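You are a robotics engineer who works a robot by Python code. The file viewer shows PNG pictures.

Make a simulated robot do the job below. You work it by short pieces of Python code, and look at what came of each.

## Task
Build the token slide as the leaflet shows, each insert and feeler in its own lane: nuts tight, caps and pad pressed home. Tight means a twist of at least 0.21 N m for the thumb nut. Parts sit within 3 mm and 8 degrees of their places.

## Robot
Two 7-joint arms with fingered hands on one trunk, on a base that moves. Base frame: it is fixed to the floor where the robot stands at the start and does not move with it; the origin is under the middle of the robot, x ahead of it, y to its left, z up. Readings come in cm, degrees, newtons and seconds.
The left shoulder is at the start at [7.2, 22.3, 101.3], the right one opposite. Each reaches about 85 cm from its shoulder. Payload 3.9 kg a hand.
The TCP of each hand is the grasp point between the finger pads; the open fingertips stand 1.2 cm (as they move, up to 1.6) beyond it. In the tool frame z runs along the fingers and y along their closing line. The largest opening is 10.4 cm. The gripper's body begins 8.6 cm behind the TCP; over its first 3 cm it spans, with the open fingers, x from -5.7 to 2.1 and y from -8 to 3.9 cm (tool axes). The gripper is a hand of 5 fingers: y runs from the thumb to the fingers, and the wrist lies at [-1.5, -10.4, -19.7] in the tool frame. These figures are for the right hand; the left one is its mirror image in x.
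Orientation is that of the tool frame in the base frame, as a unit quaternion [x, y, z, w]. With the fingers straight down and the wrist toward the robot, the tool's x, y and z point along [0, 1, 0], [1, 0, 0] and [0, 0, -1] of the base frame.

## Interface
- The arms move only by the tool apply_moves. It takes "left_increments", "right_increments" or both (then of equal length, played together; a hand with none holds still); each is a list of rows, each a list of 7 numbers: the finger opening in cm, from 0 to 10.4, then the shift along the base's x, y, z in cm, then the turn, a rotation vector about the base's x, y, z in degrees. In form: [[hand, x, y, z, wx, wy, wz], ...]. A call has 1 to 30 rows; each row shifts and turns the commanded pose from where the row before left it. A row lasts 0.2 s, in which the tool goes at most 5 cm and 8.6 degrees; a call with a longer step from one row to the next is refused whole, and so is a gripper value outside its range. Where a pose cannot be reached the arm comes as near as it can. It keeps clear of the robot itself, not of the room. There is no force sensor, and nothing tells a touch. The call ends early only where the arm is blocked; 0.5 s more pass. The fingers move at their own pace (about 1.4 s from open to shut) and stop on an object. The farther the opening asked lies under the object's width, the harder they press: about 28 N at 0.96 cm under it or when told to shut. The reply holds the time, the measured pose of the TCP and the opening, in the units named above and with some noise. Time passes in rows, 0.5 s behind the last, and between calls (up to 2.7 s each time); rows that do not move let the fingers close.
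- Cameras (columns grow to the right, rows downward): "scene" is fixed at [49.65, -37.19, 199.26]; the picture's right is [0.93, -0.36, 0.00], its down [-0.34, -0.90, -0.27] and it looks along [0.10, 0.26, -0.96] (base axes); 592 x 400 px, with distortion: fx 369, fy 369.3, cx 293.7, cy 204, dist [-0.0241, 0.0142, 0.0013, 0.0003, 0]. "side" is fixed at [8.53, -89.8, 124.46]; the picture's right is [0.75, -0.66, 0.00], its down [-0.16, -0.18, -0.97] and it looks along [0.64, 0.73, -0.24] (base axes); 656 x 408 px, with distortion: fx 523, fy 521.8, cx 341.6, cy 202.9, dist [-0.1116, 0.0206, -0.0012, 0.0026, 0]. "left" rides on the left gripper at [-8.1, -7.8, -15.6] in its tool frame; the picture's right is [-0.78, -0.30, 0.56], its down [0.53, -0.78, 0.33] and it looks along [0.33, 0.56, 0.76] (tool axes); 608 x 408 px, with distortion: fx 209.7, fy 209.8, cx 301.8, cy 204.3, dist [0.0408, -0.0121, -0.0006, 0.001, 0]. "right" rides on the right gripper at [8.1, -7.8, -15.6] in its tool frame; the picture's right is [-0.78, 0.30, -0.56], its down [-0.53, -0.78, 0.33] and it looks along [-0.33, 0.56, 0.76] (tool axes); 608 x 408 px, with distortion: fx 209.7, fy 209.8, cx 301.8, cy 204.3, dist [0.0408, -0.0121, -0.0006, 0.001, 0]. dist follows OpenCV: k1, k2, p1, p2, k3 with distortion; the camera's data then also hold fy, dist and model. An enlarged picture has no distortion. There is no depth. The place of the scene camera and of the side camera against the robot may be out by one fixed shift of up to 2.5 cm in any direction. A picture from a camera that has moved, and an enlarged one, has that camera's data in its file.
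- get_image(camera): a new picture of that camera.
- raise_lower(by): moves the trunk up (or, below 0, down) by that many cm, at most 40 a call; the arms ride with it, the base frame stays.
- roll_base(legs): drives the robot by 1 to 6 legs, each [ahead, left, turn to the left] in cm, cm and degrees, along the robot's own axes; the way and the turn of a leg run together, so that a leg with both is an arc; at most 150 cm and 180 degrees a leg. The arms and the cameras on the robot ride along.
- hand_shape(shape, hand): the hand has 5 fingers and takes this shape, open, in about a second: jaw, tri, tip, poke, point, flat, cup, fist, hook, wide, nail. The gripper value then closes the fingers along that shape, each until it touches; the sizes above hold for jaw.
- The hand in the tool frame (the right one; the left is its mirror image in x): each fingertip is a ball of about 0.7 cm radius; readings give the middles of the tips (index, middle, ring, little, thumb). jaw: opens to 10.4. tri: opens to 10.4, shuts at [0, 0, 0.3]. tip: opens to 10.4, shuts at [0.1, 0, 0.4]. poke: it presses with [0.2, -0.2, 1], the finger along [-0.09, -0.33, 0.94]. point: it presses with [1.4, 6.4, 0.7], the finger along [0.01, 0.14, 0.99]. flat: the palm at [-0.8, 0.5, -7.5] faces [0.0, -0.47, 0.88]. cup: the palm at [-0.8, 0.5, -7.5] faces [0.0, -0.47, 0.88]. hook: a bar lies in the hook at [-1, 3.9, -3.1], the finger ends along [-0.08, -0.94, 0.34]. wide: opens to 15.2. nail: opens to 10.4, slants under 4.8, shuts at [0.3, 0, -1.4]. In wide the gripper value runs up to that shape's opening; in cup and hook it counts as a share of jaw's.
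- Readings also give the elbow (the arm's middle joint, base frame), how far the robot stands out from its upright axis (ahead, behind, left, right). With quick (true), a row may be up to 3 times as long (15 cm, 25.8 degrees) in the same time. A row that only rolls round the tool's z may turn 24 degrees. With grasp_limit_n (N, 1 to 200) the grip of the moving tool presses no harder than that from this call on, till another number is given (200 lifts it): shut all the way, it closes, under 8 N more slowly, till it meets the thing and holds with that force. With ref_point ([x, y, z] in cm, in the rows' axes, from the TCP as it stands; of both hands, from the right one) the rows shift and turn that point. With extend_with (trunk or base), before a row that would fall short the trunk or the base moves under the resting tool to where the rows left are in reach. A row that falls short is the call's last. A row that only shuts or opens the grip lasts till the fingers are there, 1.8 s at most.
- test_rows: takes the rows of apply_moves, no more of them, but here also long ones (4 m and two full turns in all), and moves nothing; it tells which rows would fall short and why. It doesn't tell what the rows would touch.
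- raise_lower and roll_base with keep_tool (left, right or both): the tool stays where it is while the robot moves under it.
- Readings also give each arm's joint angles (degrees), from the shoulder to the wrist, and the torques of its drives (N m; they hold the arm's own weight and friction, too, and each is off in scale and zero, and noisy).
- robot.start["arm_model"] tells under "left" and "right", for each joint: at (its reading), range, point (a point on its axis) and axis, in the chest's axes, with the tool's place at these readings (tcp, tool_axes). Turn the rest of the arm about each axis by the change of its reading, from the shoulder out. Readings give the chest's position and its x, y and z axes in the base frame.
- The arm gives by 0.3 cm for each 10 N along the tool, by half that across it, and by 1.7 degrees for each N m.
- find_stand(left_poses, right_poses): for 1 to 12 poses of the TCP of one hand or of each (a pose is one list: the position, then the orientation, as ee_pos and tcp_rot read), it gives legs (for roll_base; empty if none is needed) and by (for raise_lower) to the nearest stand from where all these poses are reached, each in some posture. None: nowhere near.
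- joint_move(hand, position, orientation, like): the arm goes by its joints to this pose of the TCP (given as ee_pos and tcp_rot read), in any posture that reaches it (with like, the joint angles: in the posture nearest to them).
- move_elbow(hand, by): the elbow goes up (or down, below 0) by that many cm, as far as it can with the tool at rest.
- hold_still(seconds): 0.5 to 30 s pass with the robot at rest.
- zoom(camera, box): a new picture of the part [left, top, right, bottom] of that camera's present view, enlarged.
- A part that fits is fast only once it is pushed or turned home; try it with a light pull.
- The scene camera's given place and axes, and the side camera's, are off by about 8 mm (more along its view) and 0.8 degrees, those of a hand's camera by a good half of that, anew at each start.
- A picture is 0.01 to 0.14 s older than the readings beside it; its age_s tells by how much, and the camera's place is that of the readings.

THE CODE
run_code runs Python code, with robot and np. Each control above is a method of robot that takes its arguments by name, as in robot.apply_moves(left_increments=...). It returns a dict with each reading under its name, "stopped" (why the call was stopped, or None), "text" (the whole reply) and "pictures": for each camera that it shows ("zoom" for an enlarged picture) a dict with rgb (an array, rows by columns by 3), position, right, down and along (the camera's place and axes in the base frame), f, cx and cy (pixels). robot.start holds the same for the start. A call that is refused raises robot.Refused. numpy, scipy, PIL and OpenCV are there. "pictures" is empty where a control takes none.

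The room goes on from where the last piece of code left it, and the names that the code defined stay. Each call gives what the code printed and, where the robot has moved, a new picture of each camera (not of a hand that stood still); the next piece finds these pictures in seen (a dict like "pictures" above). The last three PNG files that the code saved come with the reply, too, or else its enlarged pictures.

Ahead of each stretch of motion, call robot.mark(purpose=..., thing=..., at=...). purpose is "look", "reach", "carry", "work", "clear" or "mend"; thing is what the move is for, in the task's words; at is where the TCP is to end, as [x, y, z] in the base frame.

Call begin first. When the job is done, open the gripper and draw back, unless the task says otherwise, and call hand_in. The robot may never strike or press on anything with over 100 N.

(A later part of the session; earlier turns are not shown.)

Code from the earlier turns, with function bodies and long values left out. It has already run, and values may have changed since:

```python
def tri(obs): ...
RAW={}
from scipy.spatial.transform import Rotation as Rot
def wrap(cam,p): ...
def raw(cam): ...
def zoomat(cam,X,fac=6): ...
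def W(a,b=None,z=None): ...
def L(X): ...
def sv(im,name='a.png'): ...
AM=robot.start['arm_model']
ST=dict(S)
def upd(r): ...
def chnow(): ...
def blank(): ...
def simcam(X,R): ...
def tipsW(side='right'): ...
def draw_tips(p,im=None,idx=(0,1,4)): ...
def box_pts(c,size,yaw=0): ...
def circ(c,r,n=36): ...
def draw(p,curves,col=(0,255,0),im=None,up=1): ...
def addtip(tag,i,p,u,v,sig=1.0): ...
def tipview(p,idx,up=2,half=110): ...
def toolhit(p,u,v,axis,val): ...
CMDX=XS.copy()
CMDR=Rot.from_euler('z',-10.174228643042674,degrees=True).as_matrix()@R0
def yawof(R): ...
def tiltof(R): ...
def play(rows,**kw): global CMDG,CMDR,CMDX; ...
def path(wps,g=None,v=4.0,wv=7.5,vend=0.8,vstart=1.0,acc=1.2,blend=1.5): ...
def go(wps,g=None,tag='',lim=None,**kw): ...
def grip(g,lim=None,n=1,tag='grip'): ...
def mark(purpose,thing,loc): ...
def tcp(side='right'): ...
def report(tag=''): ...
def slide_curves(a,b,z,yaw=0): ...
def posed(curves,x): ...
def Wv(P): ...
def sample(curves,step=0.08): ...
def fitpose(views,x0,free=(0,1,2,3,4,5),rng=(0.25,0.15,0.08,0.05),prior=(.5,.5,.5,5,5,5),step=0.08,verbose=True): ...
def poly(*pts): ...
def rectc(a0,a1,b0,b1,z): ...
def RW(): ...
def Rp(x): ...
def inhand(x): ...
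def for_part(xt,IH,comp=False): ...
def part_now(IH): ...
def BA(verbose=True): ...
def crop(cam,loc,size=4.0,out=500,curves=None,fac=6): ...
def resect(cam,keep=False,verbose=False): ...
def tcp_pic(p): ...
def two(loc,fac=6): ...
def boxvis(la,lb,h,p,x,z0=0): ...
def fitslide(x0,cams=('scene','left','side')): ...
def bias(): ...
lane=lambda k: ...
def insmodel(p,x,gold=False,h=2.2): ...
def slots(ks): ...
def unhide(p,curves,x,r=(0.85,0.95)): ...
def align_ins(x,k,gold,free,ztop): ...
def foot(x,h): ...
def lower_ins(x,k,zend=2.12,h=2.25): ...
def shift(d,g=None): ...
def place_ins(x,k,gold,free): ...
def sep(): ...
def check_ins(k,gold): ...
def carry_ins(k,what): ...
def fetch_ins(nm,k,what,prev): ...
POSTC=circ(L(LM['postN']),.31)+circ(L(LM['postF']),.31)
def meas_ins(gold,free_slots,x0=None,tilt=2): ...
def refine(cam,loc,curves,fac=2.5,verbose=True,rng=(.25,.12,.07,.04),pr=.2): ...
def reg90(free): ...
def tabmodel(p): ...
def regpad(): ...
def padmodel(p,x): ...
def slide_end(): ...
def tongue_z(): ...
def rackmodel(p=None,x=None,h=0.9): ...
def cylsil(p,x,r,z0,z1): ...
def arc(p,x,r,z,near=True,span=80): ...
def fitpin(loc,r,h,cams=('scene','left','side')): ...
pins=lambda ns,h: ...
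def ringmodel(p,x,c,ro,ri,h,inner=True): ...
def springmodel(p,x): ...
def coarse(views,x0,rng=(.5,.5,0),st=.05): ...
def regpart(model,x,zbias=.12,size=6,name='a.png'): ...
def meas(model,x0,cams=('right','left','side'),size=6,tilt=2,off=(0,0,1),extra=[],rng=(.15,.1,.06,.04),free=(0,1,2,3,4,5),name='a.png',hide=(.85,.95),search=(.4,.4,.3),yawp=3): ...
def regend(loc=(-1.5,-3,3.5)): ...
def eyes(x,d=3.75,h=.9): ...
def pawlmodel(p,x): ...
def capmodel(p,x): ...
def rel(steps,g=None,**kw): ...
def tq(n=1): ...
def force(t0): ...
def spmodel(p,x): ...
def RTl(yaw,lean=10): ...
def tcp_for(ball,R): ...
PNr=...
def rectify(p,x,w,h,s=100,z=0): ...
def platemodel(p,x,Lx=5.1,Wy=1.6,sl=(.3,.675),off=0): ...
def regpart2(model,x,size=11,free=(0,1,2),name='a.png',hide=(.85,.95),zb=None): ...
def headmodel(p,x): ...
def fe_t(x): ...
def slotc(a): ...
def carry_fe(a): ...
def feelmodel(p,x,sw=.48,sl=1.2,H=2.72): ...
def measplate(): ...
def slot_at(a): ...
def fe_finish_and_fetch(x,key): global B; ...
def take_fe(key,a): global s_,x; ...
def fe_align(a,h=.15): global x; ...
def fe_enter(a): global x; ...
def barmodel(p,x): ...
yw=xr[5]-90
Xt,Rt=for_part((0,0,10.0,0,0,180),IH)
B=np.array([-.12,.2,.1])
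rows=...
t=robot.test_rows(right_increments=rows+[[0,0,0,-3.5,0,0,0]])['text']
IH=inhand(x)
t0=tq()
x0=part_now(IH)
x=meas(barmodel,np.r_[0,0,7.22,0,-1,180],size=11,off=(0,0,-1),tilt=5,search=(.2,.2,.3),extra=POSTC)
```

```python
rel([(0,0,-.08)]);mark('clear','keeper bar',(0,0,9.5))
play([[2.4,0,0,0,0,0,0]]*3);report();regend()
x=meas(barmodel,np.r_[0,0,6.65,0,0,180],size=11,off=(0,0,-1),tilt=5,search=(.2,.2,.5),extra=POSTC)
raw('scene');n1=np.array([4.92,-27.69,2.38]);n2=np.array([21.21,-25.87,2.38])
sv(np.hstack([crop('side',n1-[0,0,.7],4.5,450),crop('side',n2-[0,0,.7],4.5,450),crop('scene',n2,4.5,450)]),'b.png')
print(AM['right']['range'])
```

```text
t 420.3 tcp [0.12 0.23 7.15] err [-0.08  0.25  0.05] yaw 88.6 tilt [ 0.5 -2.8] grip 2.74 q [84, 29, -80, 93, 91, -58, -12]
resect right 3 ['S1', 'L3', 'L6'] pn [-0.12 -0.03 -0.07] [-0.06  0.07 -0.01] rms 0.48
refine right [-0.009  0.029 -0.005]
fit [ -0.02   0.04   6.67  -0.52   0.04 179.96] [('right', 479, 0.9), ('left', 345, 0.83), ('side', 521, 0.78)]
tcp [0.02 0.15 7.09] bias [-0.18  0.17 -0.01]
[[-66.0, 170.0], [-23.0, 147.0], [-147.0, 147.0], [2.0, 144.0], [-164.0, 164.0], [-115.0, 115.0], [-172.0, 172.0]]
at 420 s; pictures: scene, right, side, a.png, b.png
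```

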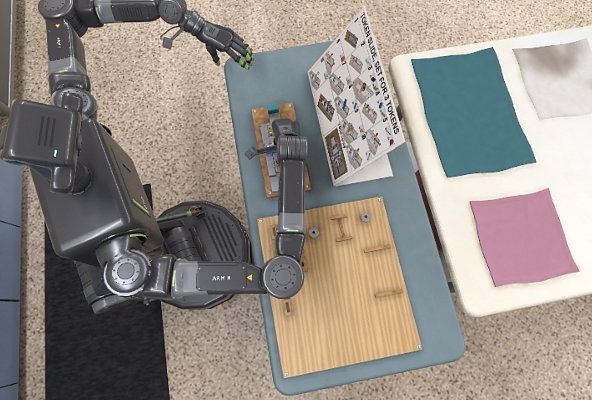

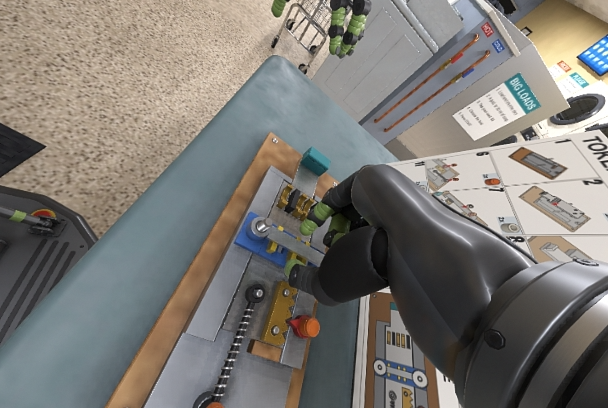

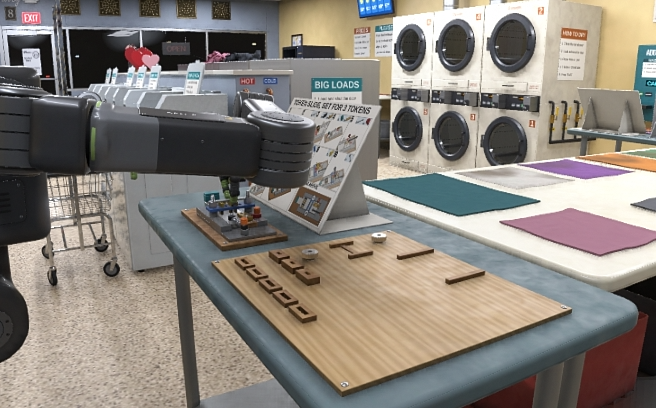

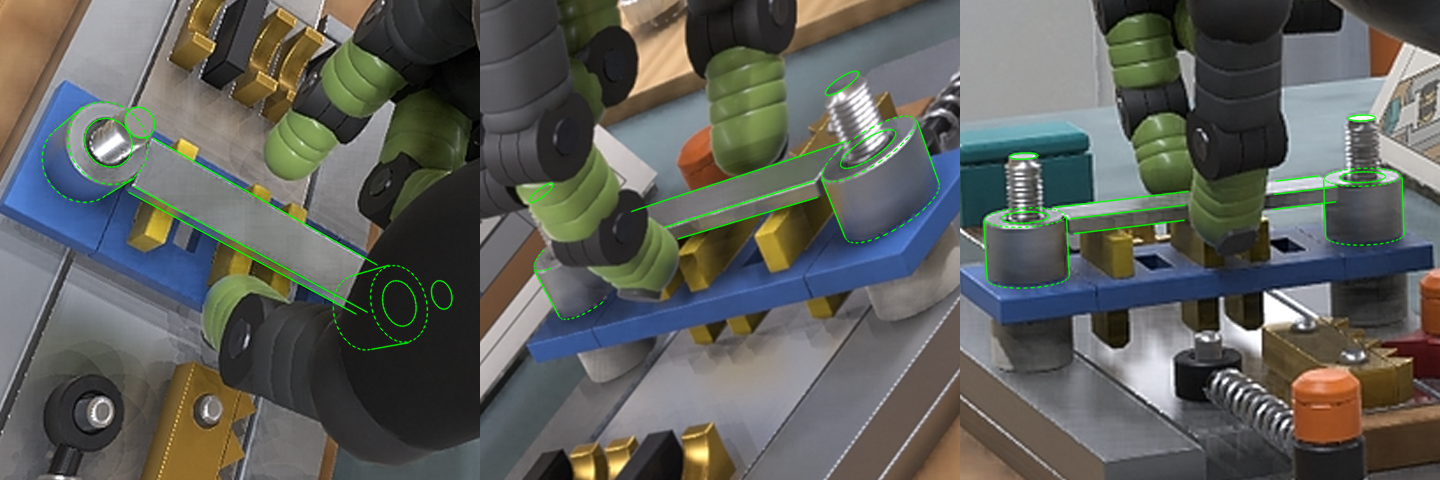

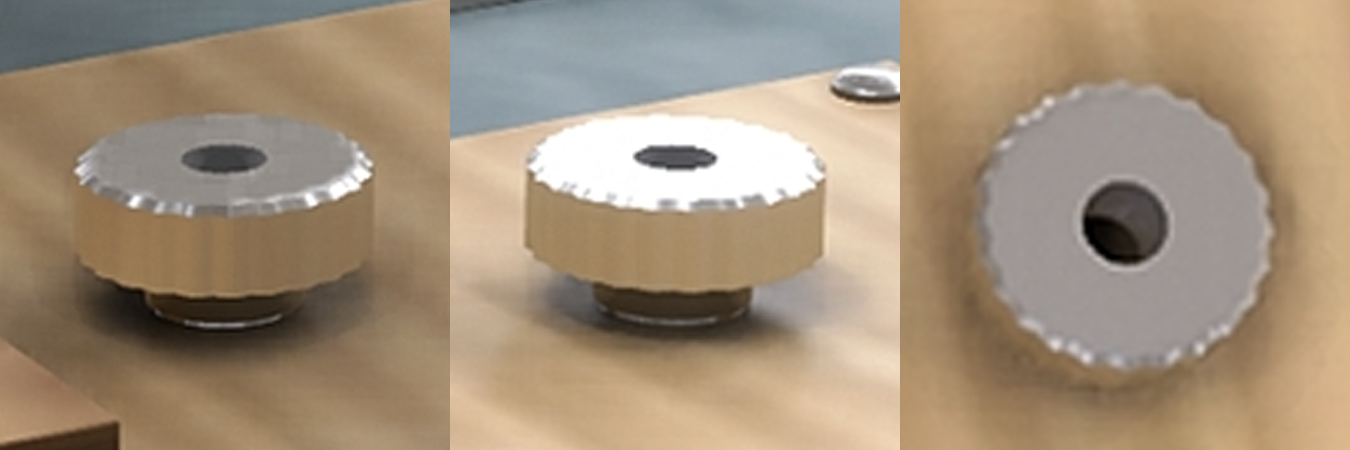

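```python
def yawrows(y0,y1,st=15,g=3):
    n=int(np.ceil(abs(y1-y0)/st));return [[g,0,0,0,0,0,(y1-y0)/n]]*n
for a in (3.99,-3.99):
    base=path([((a,0,9.3),90)],3,v=4,vstart=4,vend=4)
    for Y in (120,135,150,170,-20,-40,-60,-80,-100):
        t=robot.test_rows(right_increments=base+yawrows(90,Y))['text']
        print(a,Y,t.split('\n')[0][:140])
```

```text
3.99 120 every row is in reach
3.99 135 every row is in reach
3.99 150 every row is in reach
3.99 170 every row is in reach
3.99 -20 every row is in reach
3.99 -40 every row is in reach
3.99 -60 every row is in reach
3.99 -80 every row is in reach
3.99 -100 every row is in reach
-3.99 120 every row is in reach
-3.99 135 every row is in reach
-3.99 150 every row is in reach
-3.99 170 every row is in reach
-3.99 -20 every row is in reach
-3.99 -40 every row is in reach
-3.99 -60 every row is in reach
-3.99 -80 every row is in reach
-3.99 -100 every row is in reach
at 420 s; pictures: scene, side
```

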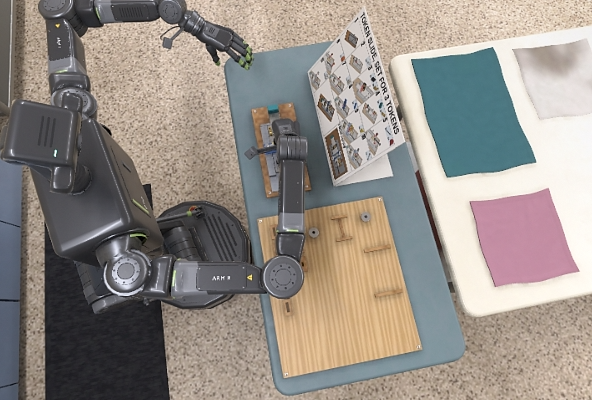

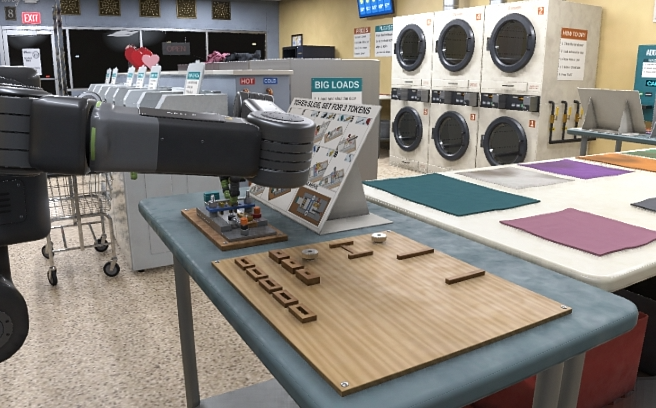

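```python
sv(np.hstack([np.asarray(robot.zoom(camera='scene',box=[290,0,440,200])['pictures']['zoom']['rgb'])]),'a.png')
sv(np.asarray(robot.zoom(camera='side',box=[250,80,420,250])['pictures']['zoom']['rgb']),'b.png')
```

```text
at 420 s; pictures: a.png, b.png
```

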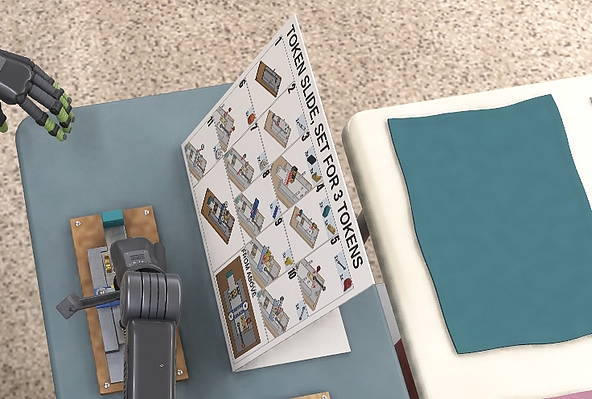

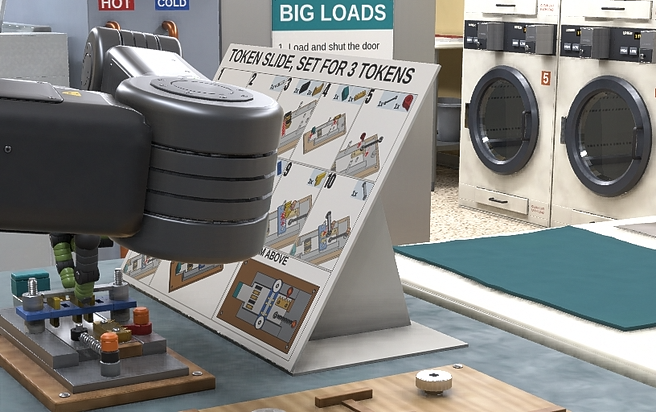

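```python
pa=wrap('scene',robot.zoom(camera='scene',box=[290,0,440,200])['pictures']['zoom']);pb=wrap('side',robot.zoom(camera='side',box=[250,80,420,250])['pictures']['zoom'])
for u,v in (((374,283),(440,64)),((294,14),(231,44)),((233,370),(291,372))): print(L(tri([(pa,*u),(pb,*v)])[0]).round(1))
def nutmodel(p,x):
    R=Rot.from_euler('xyz',x[3:],degrees=True).as_matrix();v=R.T@(L(p['position'])-np.array(x[:3]))
    a0=np.arctan2(v[1],v[0]);t=a0+np.radians(np.linspace(-90,90,19));n=np.array([-np.sin(a0),np.cos(a0)])
    cs=circ((0,0,0),.425)+[np.c_[1.41*np.cos(t+np.pi),1.41*np.sin(t+np.pi),np.zeros(19)],np.c_[1.47*np.cos(t),1.47*np.sin(t),np.full(19,-.97)]]
    for s in(-1,1): cs+=poly((*(s*n*1.49),-.1),(*(s*n*1.49),-.9))
    if v[2]/np.hypot(*v[:2])<.6:
        t=a0+np.radians(np.linspace(-70,70,15));cs+=[np.c_[.78*np.cos(t),.78*np.sin(t),np.full(15,-1.52)]]
    return cs
NU={'n1':np.r_[n1,0,0,0],'n2':np.r_[n2,0,0,0]}
for k in NU:
    ps=two(NU[k][:3]) if k=='n2' else [zoomat('side',W(NU[k][:3]),6)]
    fitpose([(p,nutmodel(p,NU[k])) for p in ps],NU[k],free=(0,1,2) if k=='n2' else (0,2),rng=(.1,.06,.04),step=.04)
yw=100;B=np.array([-.15,.15,.1]);tg=np.r_[n1[:2],5.2];c=L(CMDX)
rows=path([(np.r_[c[:2],9.3],CMDR,2.6),((.8,-6,9.5),92,3.4),(tg-B+[0,2,2.5],yw,4.2),(tg-B,yw,4.2)],vend=.6,vstart=.6,acc=1.0,blend=1.2,v=3.8)
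t=robot.test_rows(right_increments=rows)['text'];print(len(rows),t[:100])
if 'every row' in t:
    mark('reach','thumb nut',np.r_[n1[:2],2.25]);play(rows)
    upd(robot.hand_shape(shape='tri',hand='right'));CMDG=10.4;report();print(ST['right_fingertips'])
    B=regpart(nutmodel,NU['n1'],size=5)
```

```text
[ 29.2 -14.2  26.7]
[29.2 27.7 26.6]
[ 14.3 -13.9   0.4]
fit [  4.93 -27.69   2.38   0.     0.     0.  ] [('side', 216, 0.76)]
fit [ 21.25 -25.81   2.37   0.     0.     0.  ] [('scene', 157, 0.59), ('side', 224, 0.78)]
12 every row is in reach
right fingertips at the last pose, as now bent (base frame): [[63.6, -18.1, 94
 t 424.6 tcp [  5.28 -27.5    5.15] err [0.21 0.34 0.05] yaw 100.2 tilt [ 0.2 -0.1] grip 9.53 q [74, 61, -70, 90, 113, -74, -60]
[[0.77, 5.47, 0.44], [-0.83, 5.53, 0.44], [-2.49, -0.62, -5.56], [-3.71, -0.78, -6.24], [-0.05, -5.9, 0.27]]
fit [  5.06 -27.69   2.38   0.     0.     0.  ] [('right', 180, 0.89)]
tcp [  5.13 -27.5    5.2 ] bias [0.06 0.34 0.1 ] [0.77, 5.47, 0.44] [-0.05, -5.9, 0.27]
at 428 s; pictures: scene, right, side, a.png
```

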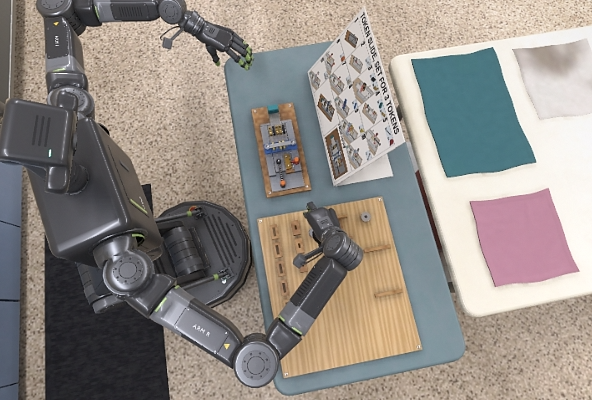

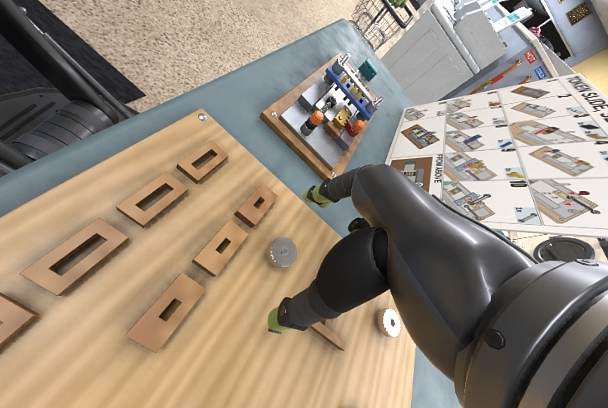

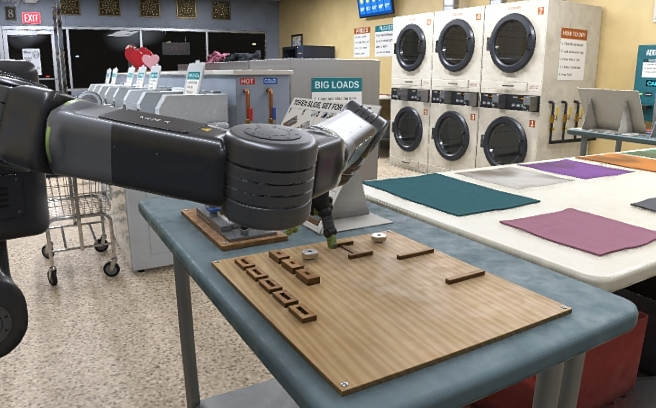

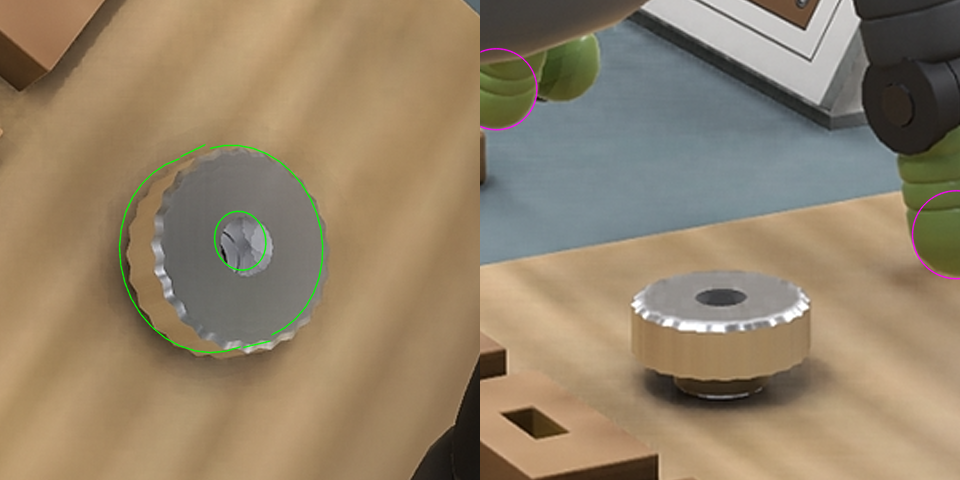

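```python
B=np.array([0.0,.3,.1]);tg=np.r_[n1[:2],2.26]
rows=[[4.0]+[float(v) for v in W(tg+[0,0,2.4]-B)-CMDX]+[0,0,0]];play(rows+[[4.0,0,0,0,0,0,0]]*2+[[4.0,0,0,-d,0,0,0] for d in(.4,.6,.6,.5,.3)],grasp_limit_n=10);report()
B=regpart(nutmodel,NU['n1'],size=5);print(ST['right_fingertips'])
```

```text
t 432.1 tcp [  4.8  -27.63   2.14] err [-0.12  0.36 -0.02] yaw 100.1 tilt [ 0.2 -0.2] grip 3.93 q [72, 61, -73, 90, 113, -71, -63]
fit [  4.92 -27.6    2.38   0.     0.     0.  ] [('right', 185, 0.9)]
tcp [  4.8  -27.72   2.24] bias [-0.12  0.27  0.08] [0.83, 2.73, 0.35] [-0.02, -2.85, 0.28]
[[0.83, 2.73, 0.35], [-0.93, 2.7, 0.46], [-2.49, -0.62, -5.56], [-3.71, -0.78, -6.24], [-0.02, -2.85, 0.28]]
at 432 s; pictures: scene, right, side, a.png
```

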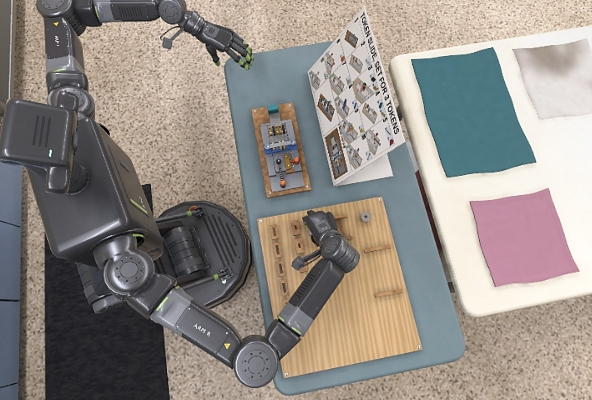

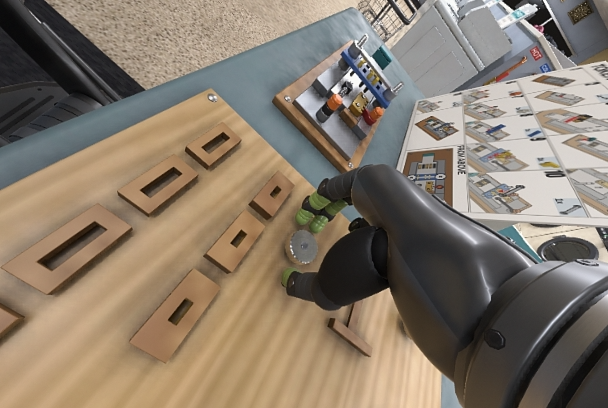

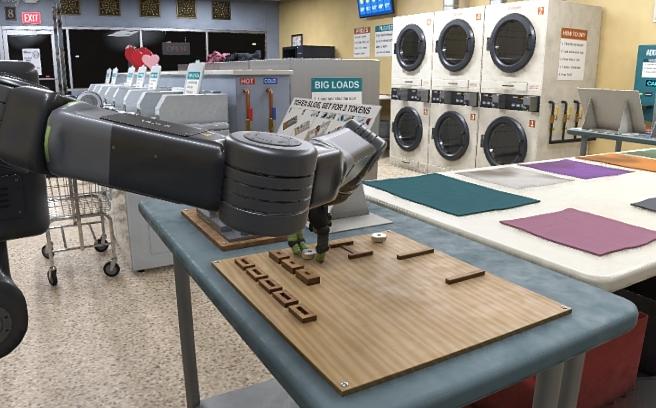

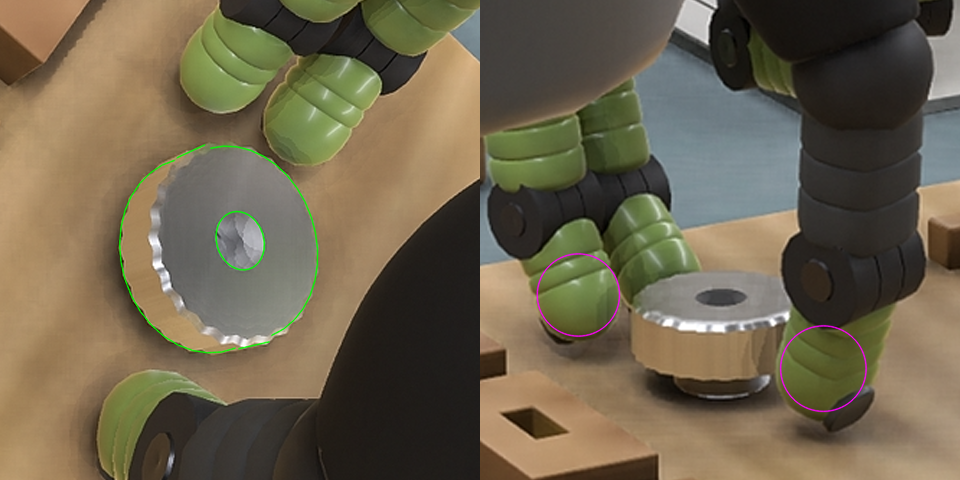

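```python
rel([(.08,.02,0)],g=4.0);grip(0,lim=10)
Y0=130;B=np.array([-.1,.25,.1]);tg=np.r_[PNr,9.95]
rows=path([(L(CMDX)+[0,0,4],yw),(tg+[1,-7,1.3]-B,Y0-5),(tg+[0,0,.9]-B,Y0),(tg-B,Y0)],v=3.4,acc=.9,vstart=.6,vend=.4,blend=2.5)
t=robot.test_rows(right_increments=rows+yawrows(Y0,-50,g=0))['text'];print(len(rows),t[:100],sep())
if 'every row' in t and 2.0<sep()<3.1:
    mark('carry','thumb nut',np.r_[PNr,9.3]);play(rows);report();regend();print(ST['right_fingertips'])
    x=meas(nutmodel,np.r_[L(tcp()[0])+[0,0,.1],0,0,0],size=5,off=(0,0,-1.2),free=(0,1,2,3,4),extra=POSTC,tilt=3)
```

```text
grip t 434.0 tcp [  4.81 -27.64   2.15] err [-0.19  0.33 -0.01] yaw 100.1 tilt [ 0.2 -0.2] grip 2.13 q [72, 61, -73, 90, 113, -71, -63]
  tips [[0.91, 1.76, 0.42], [-0.84, 1.9, 0.4], [-2.54, -0.74, -5.97], [-3.59, -0.74, -6.74], [0.02, -1.94, 0.36]]
14 every row is in reach
right fingertips at the last pose, as now bent (base frame): [[61.4, 7.6, 99.4 2.3000000000000003
 t 438.0 tcp [-3.96 -0.09  9.71] err [-0.07  0.16 -0.14] yaw 129.9 tilt [-0.2 -0.2] grip 2.1 q [85, 20, -75, 81, 111, -79, -56]
resect right 2 ['S4', 'L10'] pn [-0.01  0.01  0.11] [ 0.02 -0.04 -0.05] rms 0.08
refine right [-0.026 -0.011  0.013]
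[[0.9, 1.75, 0.37], [-0.78, 1.78, 0.37], [-2.47, -0.48, -6.55], [-3.74, -0.49, -7.13], [0.11, -1.79, 0.28]]
fit [-3.94  0.02 10.05 -1.46 -0.56  0.  ] [('right', 116, 0.89), ('left', 16, 0.94), ('side', 143, 0.92)]
tcp [-3.94 -0.06  9.8 ] bias [-0.05  0.19 -0.05]
at 438 s; pictures: scene, right, side, a.png
```

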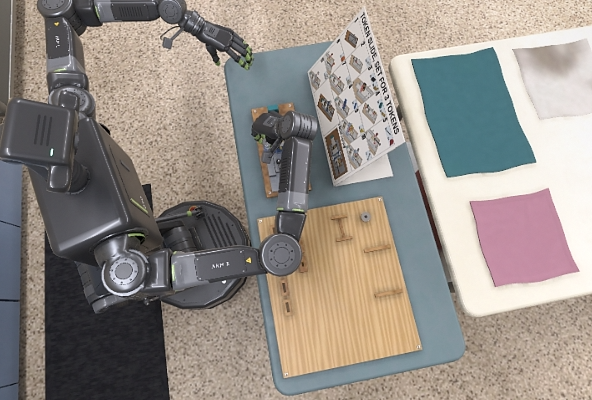

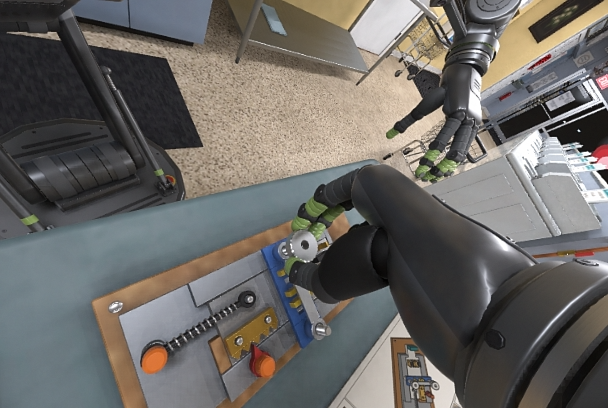

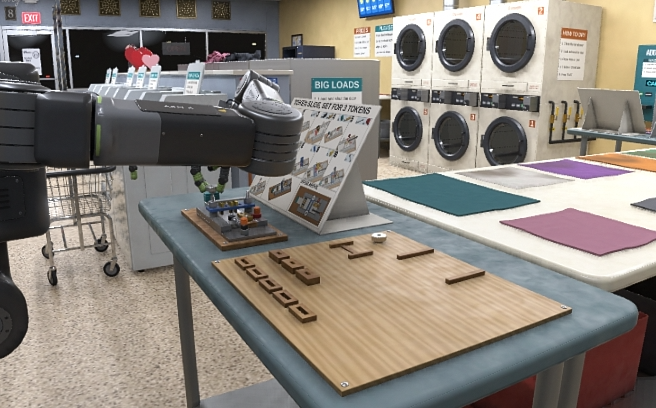

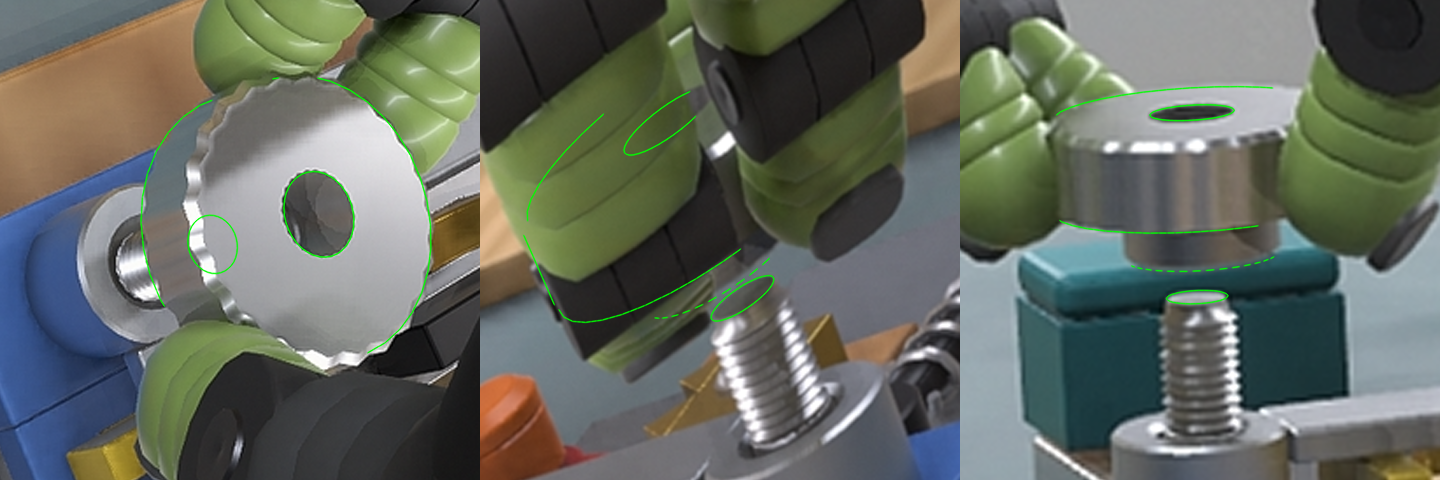

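```python
t0=tq()
rel([(-.06,.01,-.2),(0,0,-.2),(0,0,-.15),(0,0,-.15),(0,0,-.15)]);report();regend()
x=meas(nutmodel,np.r_[PNr,9.25,0,0,0],size=5,off=(0,0,-1.2),free=(0,1,2,3,4),tilt=3,cams=('right','side'),search=(.2,.2,.4));print(force(t0),ST['right_fingertips'])
```

```text
t 439.2 tcp [-4.12 -0.18  8.97] err [-0.17  0.06 -0.03] yaw 130.0 tilt [-0.1 -0.2] grip 2.1 q [84, 20, -75, 81, 111, -79, -56]
resect right 2 ['S4', 'L10'] pn [0.03 0.13 0.17] [ 0.06 -0.09 -0.12] rms 0.16
refine right [-0.033 -0.015 -0.003]
fit [-4.07  0.05  9.38 -1.5  -1.07  0.  ] [('right', 109, 0.96), ('side', 152, 0.97)]
tcp [-4.08 -0.03  9.14] bias [-0.13  0.21  0.14]
[-0.9 -1.1  0.9] [[0.9, 1.75, 0.37], [-0.78, 1.78, 0.37], [-2.47, -0.48, -6.55], [-3.74, -0.49, -7.13], [0.11, -1.79, 0.28]]
at 439 s; pictures: scene, right, side, a.png
```

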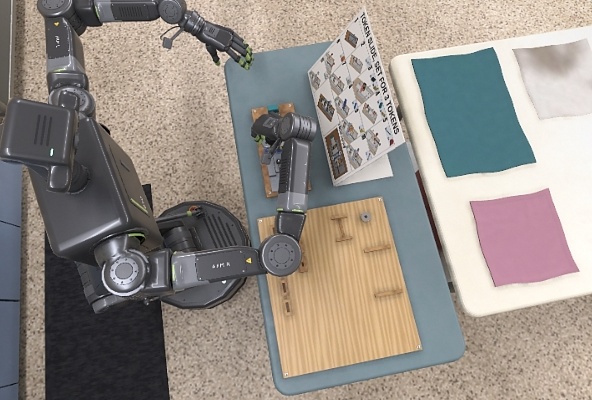

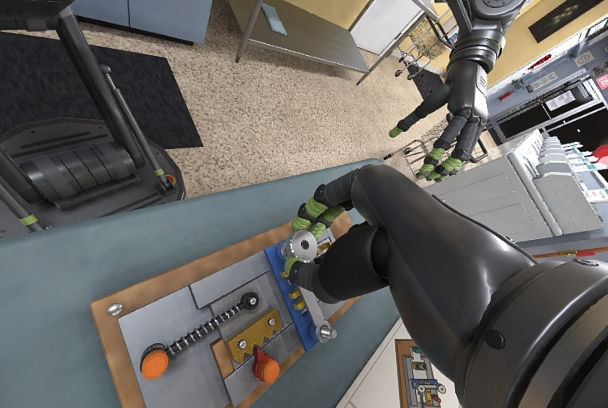

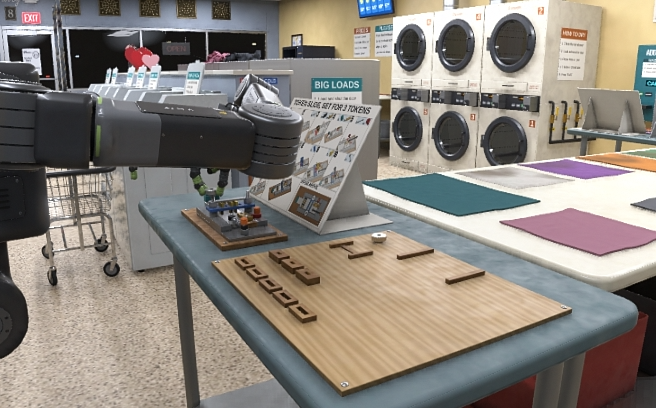

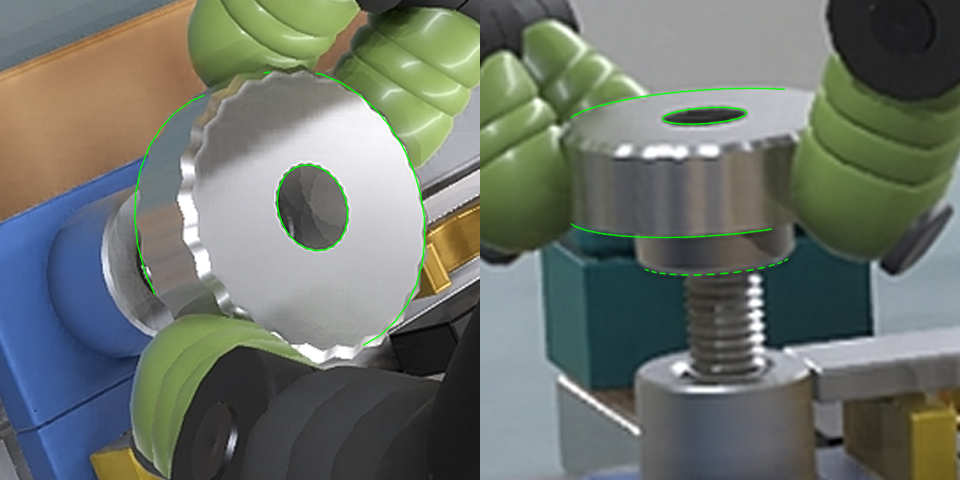

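```python
rel([(.06,-.01,-.1),(0,0,-.15),(0,0,-.15)]);report();regend()
x=meas(nutmodel,np.r_[PNr,9.1,0,0,0],size=5,off=(0,0,-1.0),free=(0,1,2,3,4),tilt=3,cams=('right','side'),search=(.2,.2,.4));print(force(t0),ST['right_fingertips'])
```

```text
t 440.3 tcp [-3.95 -0.1   8.59] err [-0.06  0.15 -0.01] yaw 129.9 tilt [-0.1 -0.2] grip 2.1 q [84, 20, -76, 81, 111, -78, -56]
resect right 2 ['S4', 'L10'] pn [-0.12  0.03  0.01] [ 0.    0.02 -0.02] rms 0.06
refine right [-0.031  0.001 -0.006]
fit [-4.    0.02  8.83 -1.52 -0.9   0.  ] [('right', 123, 0.9), ('side', 149, 0.97)]
tcp [-4.05 -0.09  8.61] bias [-0.16  0.16  0.01]
[-0.2 -0.  -0.3] [[0.9, 1.75, 0.37], [-0.78, 1.78, 0.37], [-2.55, -0.33, -6.5], [-3.74, -0.49, -7.13], [0.02, -1.91, 0.2]]
at 440 s; pictures: scene, right, side, a.png
```

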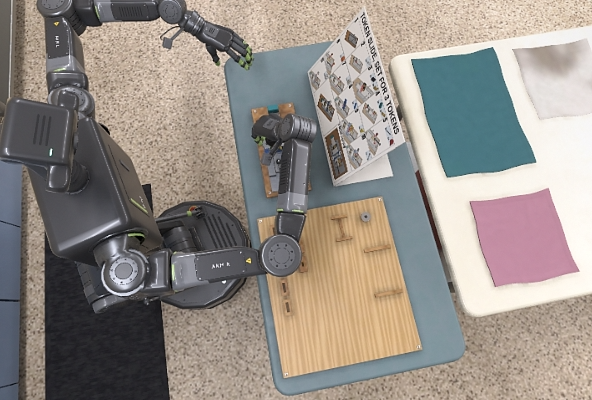

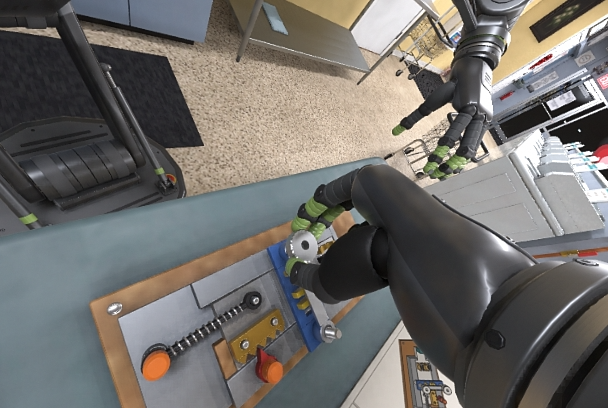

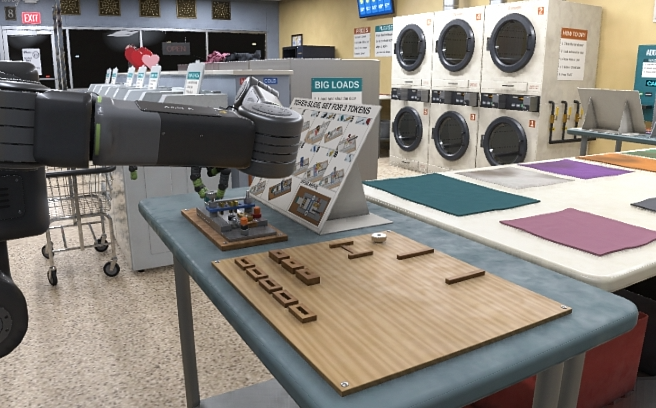

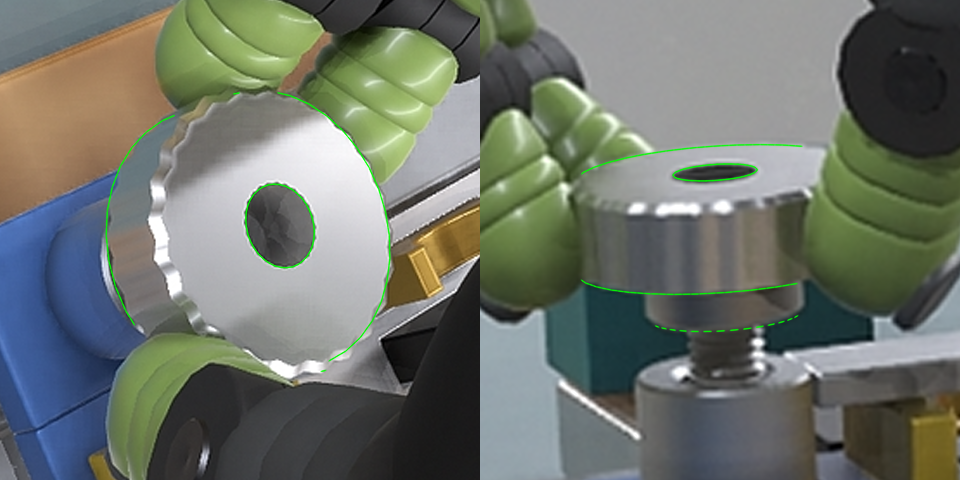

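```python
rel([(0,0,-.15),(0,0,-.15),(0,0,-.15)]);report();regend()
x=meas(nutmodel,np.r_[PNr,8.5,0,0,0],size=5,off=(0,0,-1.0),free=(0,1,2,3,4),tilt=3,cams=('right','side'),search=(.2,.2,.4));print(force(t0),ST['right_fingertips'])
```

```text
t 441.3 tcp [-4.06  0.06  8.31] err [-0.17  0.31  0.16] yaw 129.9 tilt [-0.3 -0.4] grip 1.91 q [84, 21, -76, 82, 111, -77, -56]
resect right 2 ['S4', 'L10'] pn [-0.12 -0.07  0.02] [-0.02  0.02 -0.01] rms 0.07
refine right [-0.028 -0.013 -0.025]
fit [-4.   -0.01  8.66 -1.19  0.35  0.  ] [('right', 121, 0.9), ('side', 144, 0.95)]
tcp [-4.14 -0.02  8.35] bias [-0.25  0.23  0.2 ]
[ 1.2 -0.1  4.2] [[0.89, 1.57, 0.33], [-0.78, 1.78, 0.37], [-2.55, -0.33, -6.5], [-3.74, -0.49, -7.13], [-0.1, -1.99, 0.3]]
at 441 s; pictures: scene, side, a.png
```

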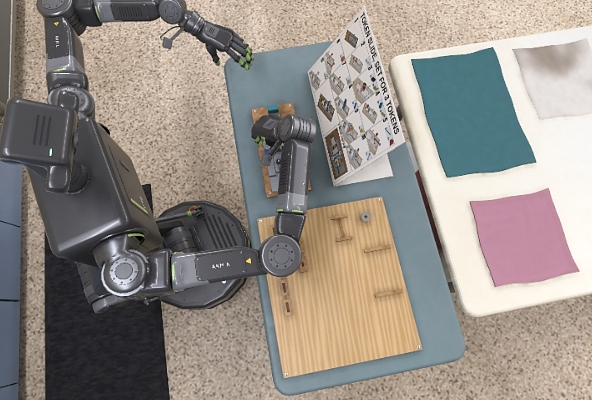

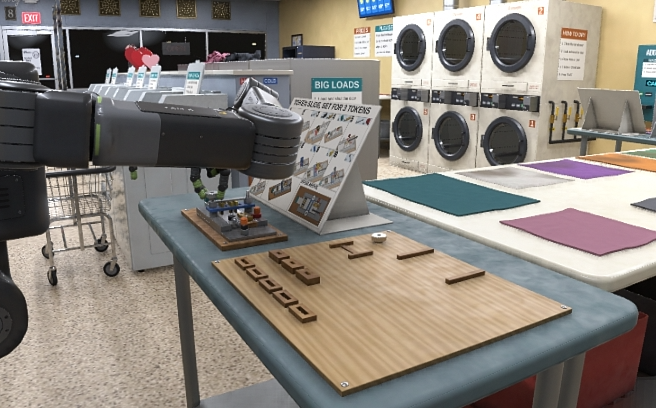

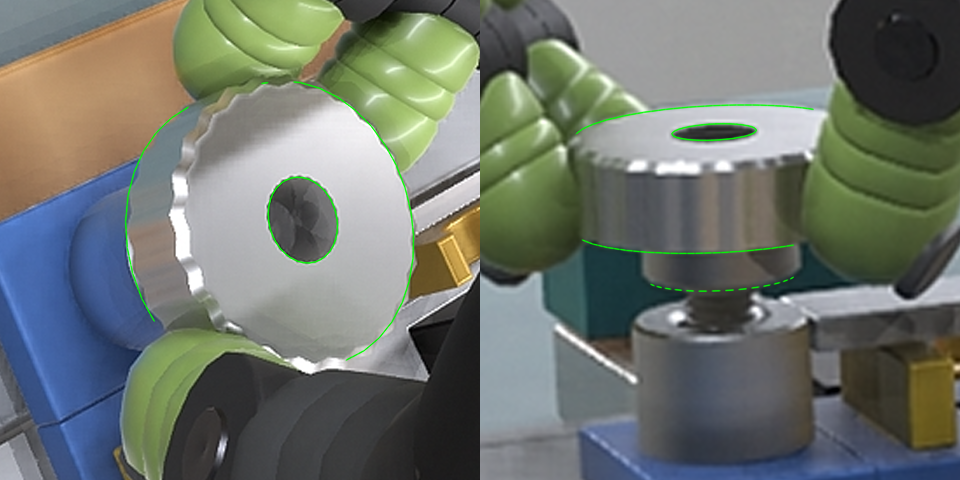

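```python
def turn(dy,g=None,dz=0,st=15,**kw):
    n=max(2,int(np.ceil(abs(dy)/st))+1);w=np.ones(n);w[0]=w[-1]=.5;w/=w.sum()
    return play([[CMDG if g is None else g,0,0,float(dz*k),0,0,float(dy*k)] for k in w],**kw)
def nutz(P,z0,name='a.png',cams=('left','side')):
    resect('left');raw('side');raw('right')
    x0=np.r_[P,z0,0,0,0];vs=[]
    for c in cams:
        p=zoomat(c,W(x0[:3]-[0,0,1]),6);vs.append((p,unhide(p,nutmodel(p,x0),x0)))
    x=fitpose(vs,coarse(vs,x0,(0,0,.3),.025),free=(2,),rng=(.06,.04),step=.04)
    sv(np.hstack([crop(c,np.r_[P,7.6],6,480,posed(unhide(vs[-1][0] if c=='right' else vs[cams.index(c)][0],nutmodel(RAW[c],x),x),x) if c!='right' else None,fac=4.5 if c=='right' else 6) for c in ('right',)+tuple(cams)]),name)
    return x[2]
mark('work','thumb nut',np.r_[PNr,8.1])
turn(-90,dz=.03);report();print(force(t0),tq(),ST['right_fingertips']);z=nutz(PNr,8.6)
```

```text
t 443.1 tcp [-3.89 -0.02  8.41] err [0.   0.23 0.23] yaw 40.1 tilt [-0.1 -0.5] grip 1.99 q [90, 25, -87, 113, 55, -76, 67]
[-5.6 -3.9  6.4] [14.52  1.17  6.36 -0.35 -0.87 -0.09  0.02] [[0.96, 1.72, 0.4], [-0.78, 1.78, 0.37], [-2.55, -0.33, -6.5], [-3.74, -0.49, -7.13], [0.09, -1.9, 0.24]]
fit [-3.99  0.    8.61  0.    0.    0.  ] [('left', 95, 0.78), ('side', 101, 0.73)]
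at 443 s; pictures: scene, right, side, a.png
```

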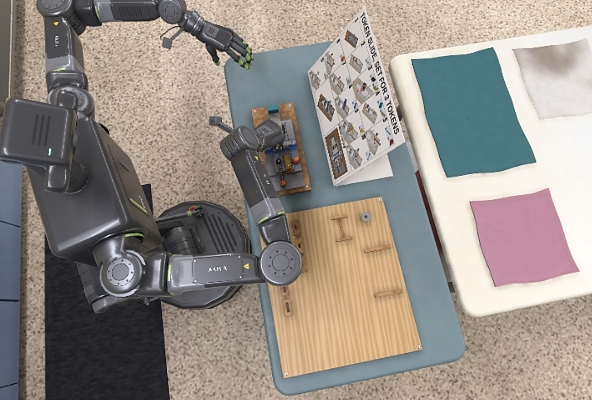

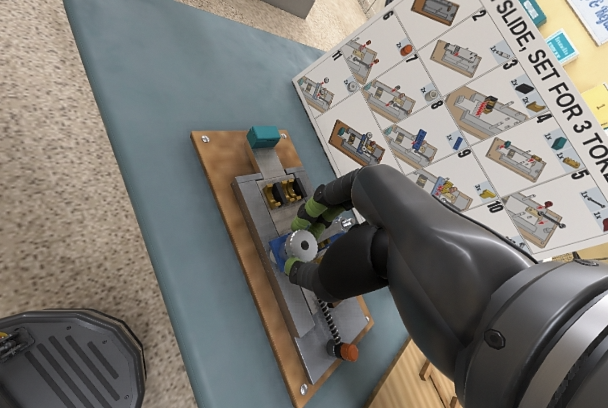

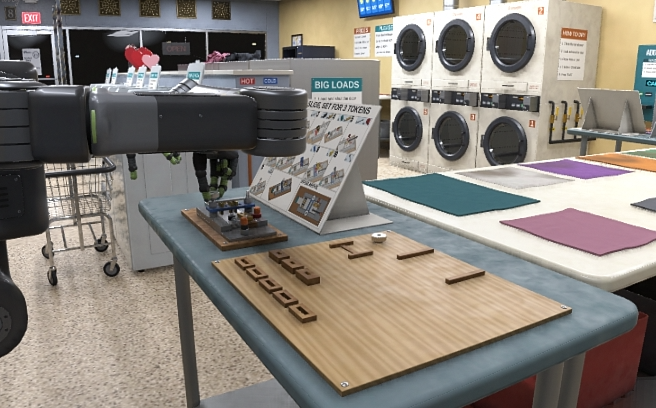

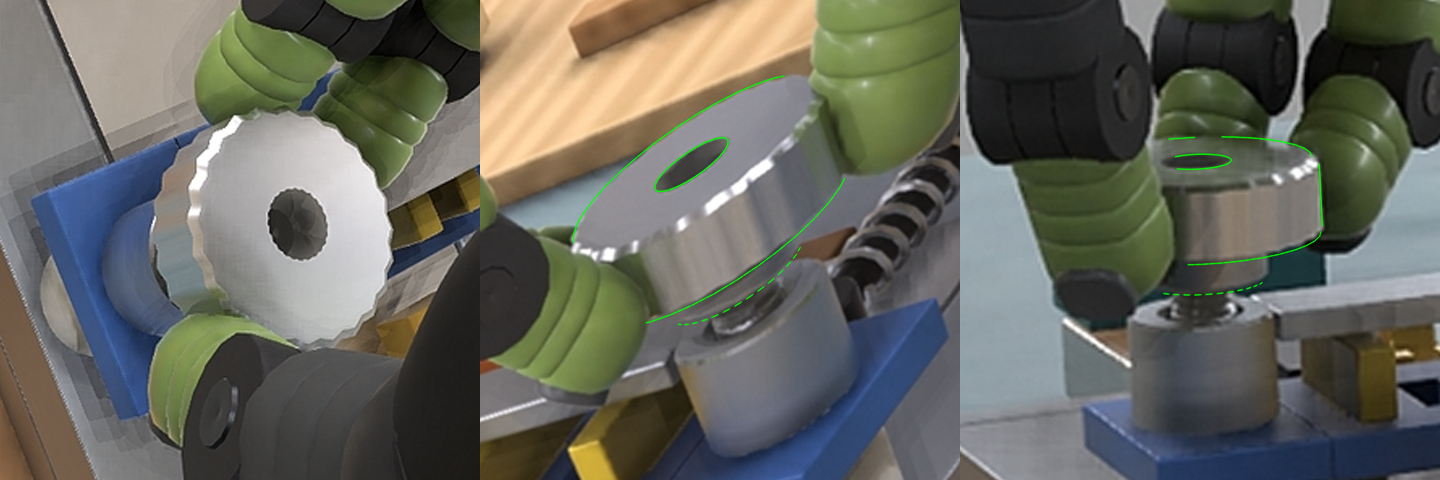

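```python
turn(-90,dz=0);report();print(tq(),ST['right_fingertips']);z=nutz(PNr,8.56)
```

```text
t 444.8 tcp [-3.99 -0.04  8.22] err [-0.1   0.21  0.04] yaw -50.3 tilt [-0.2  0.4] grip 2.0 q [99, -2, -97, 85, 79, -116, 148]
[14.22  1.58  5.52 -0.51  0.14 -0.98  0.02] [[0.96, 1.72, 0.4], [-0.78, 1.78, 0.37], [-2.55, -0.33, -6.5], [-3.74, -0.49, -7.13], [0.09, -1.9, 0.24]]
fit [-3.99  0.    8.58  0.    0.    0.  ] [('left', 36, 0.75), ('side', 162, 0.81)]
at 445 s; pictures: scene, right, side, a.png
```

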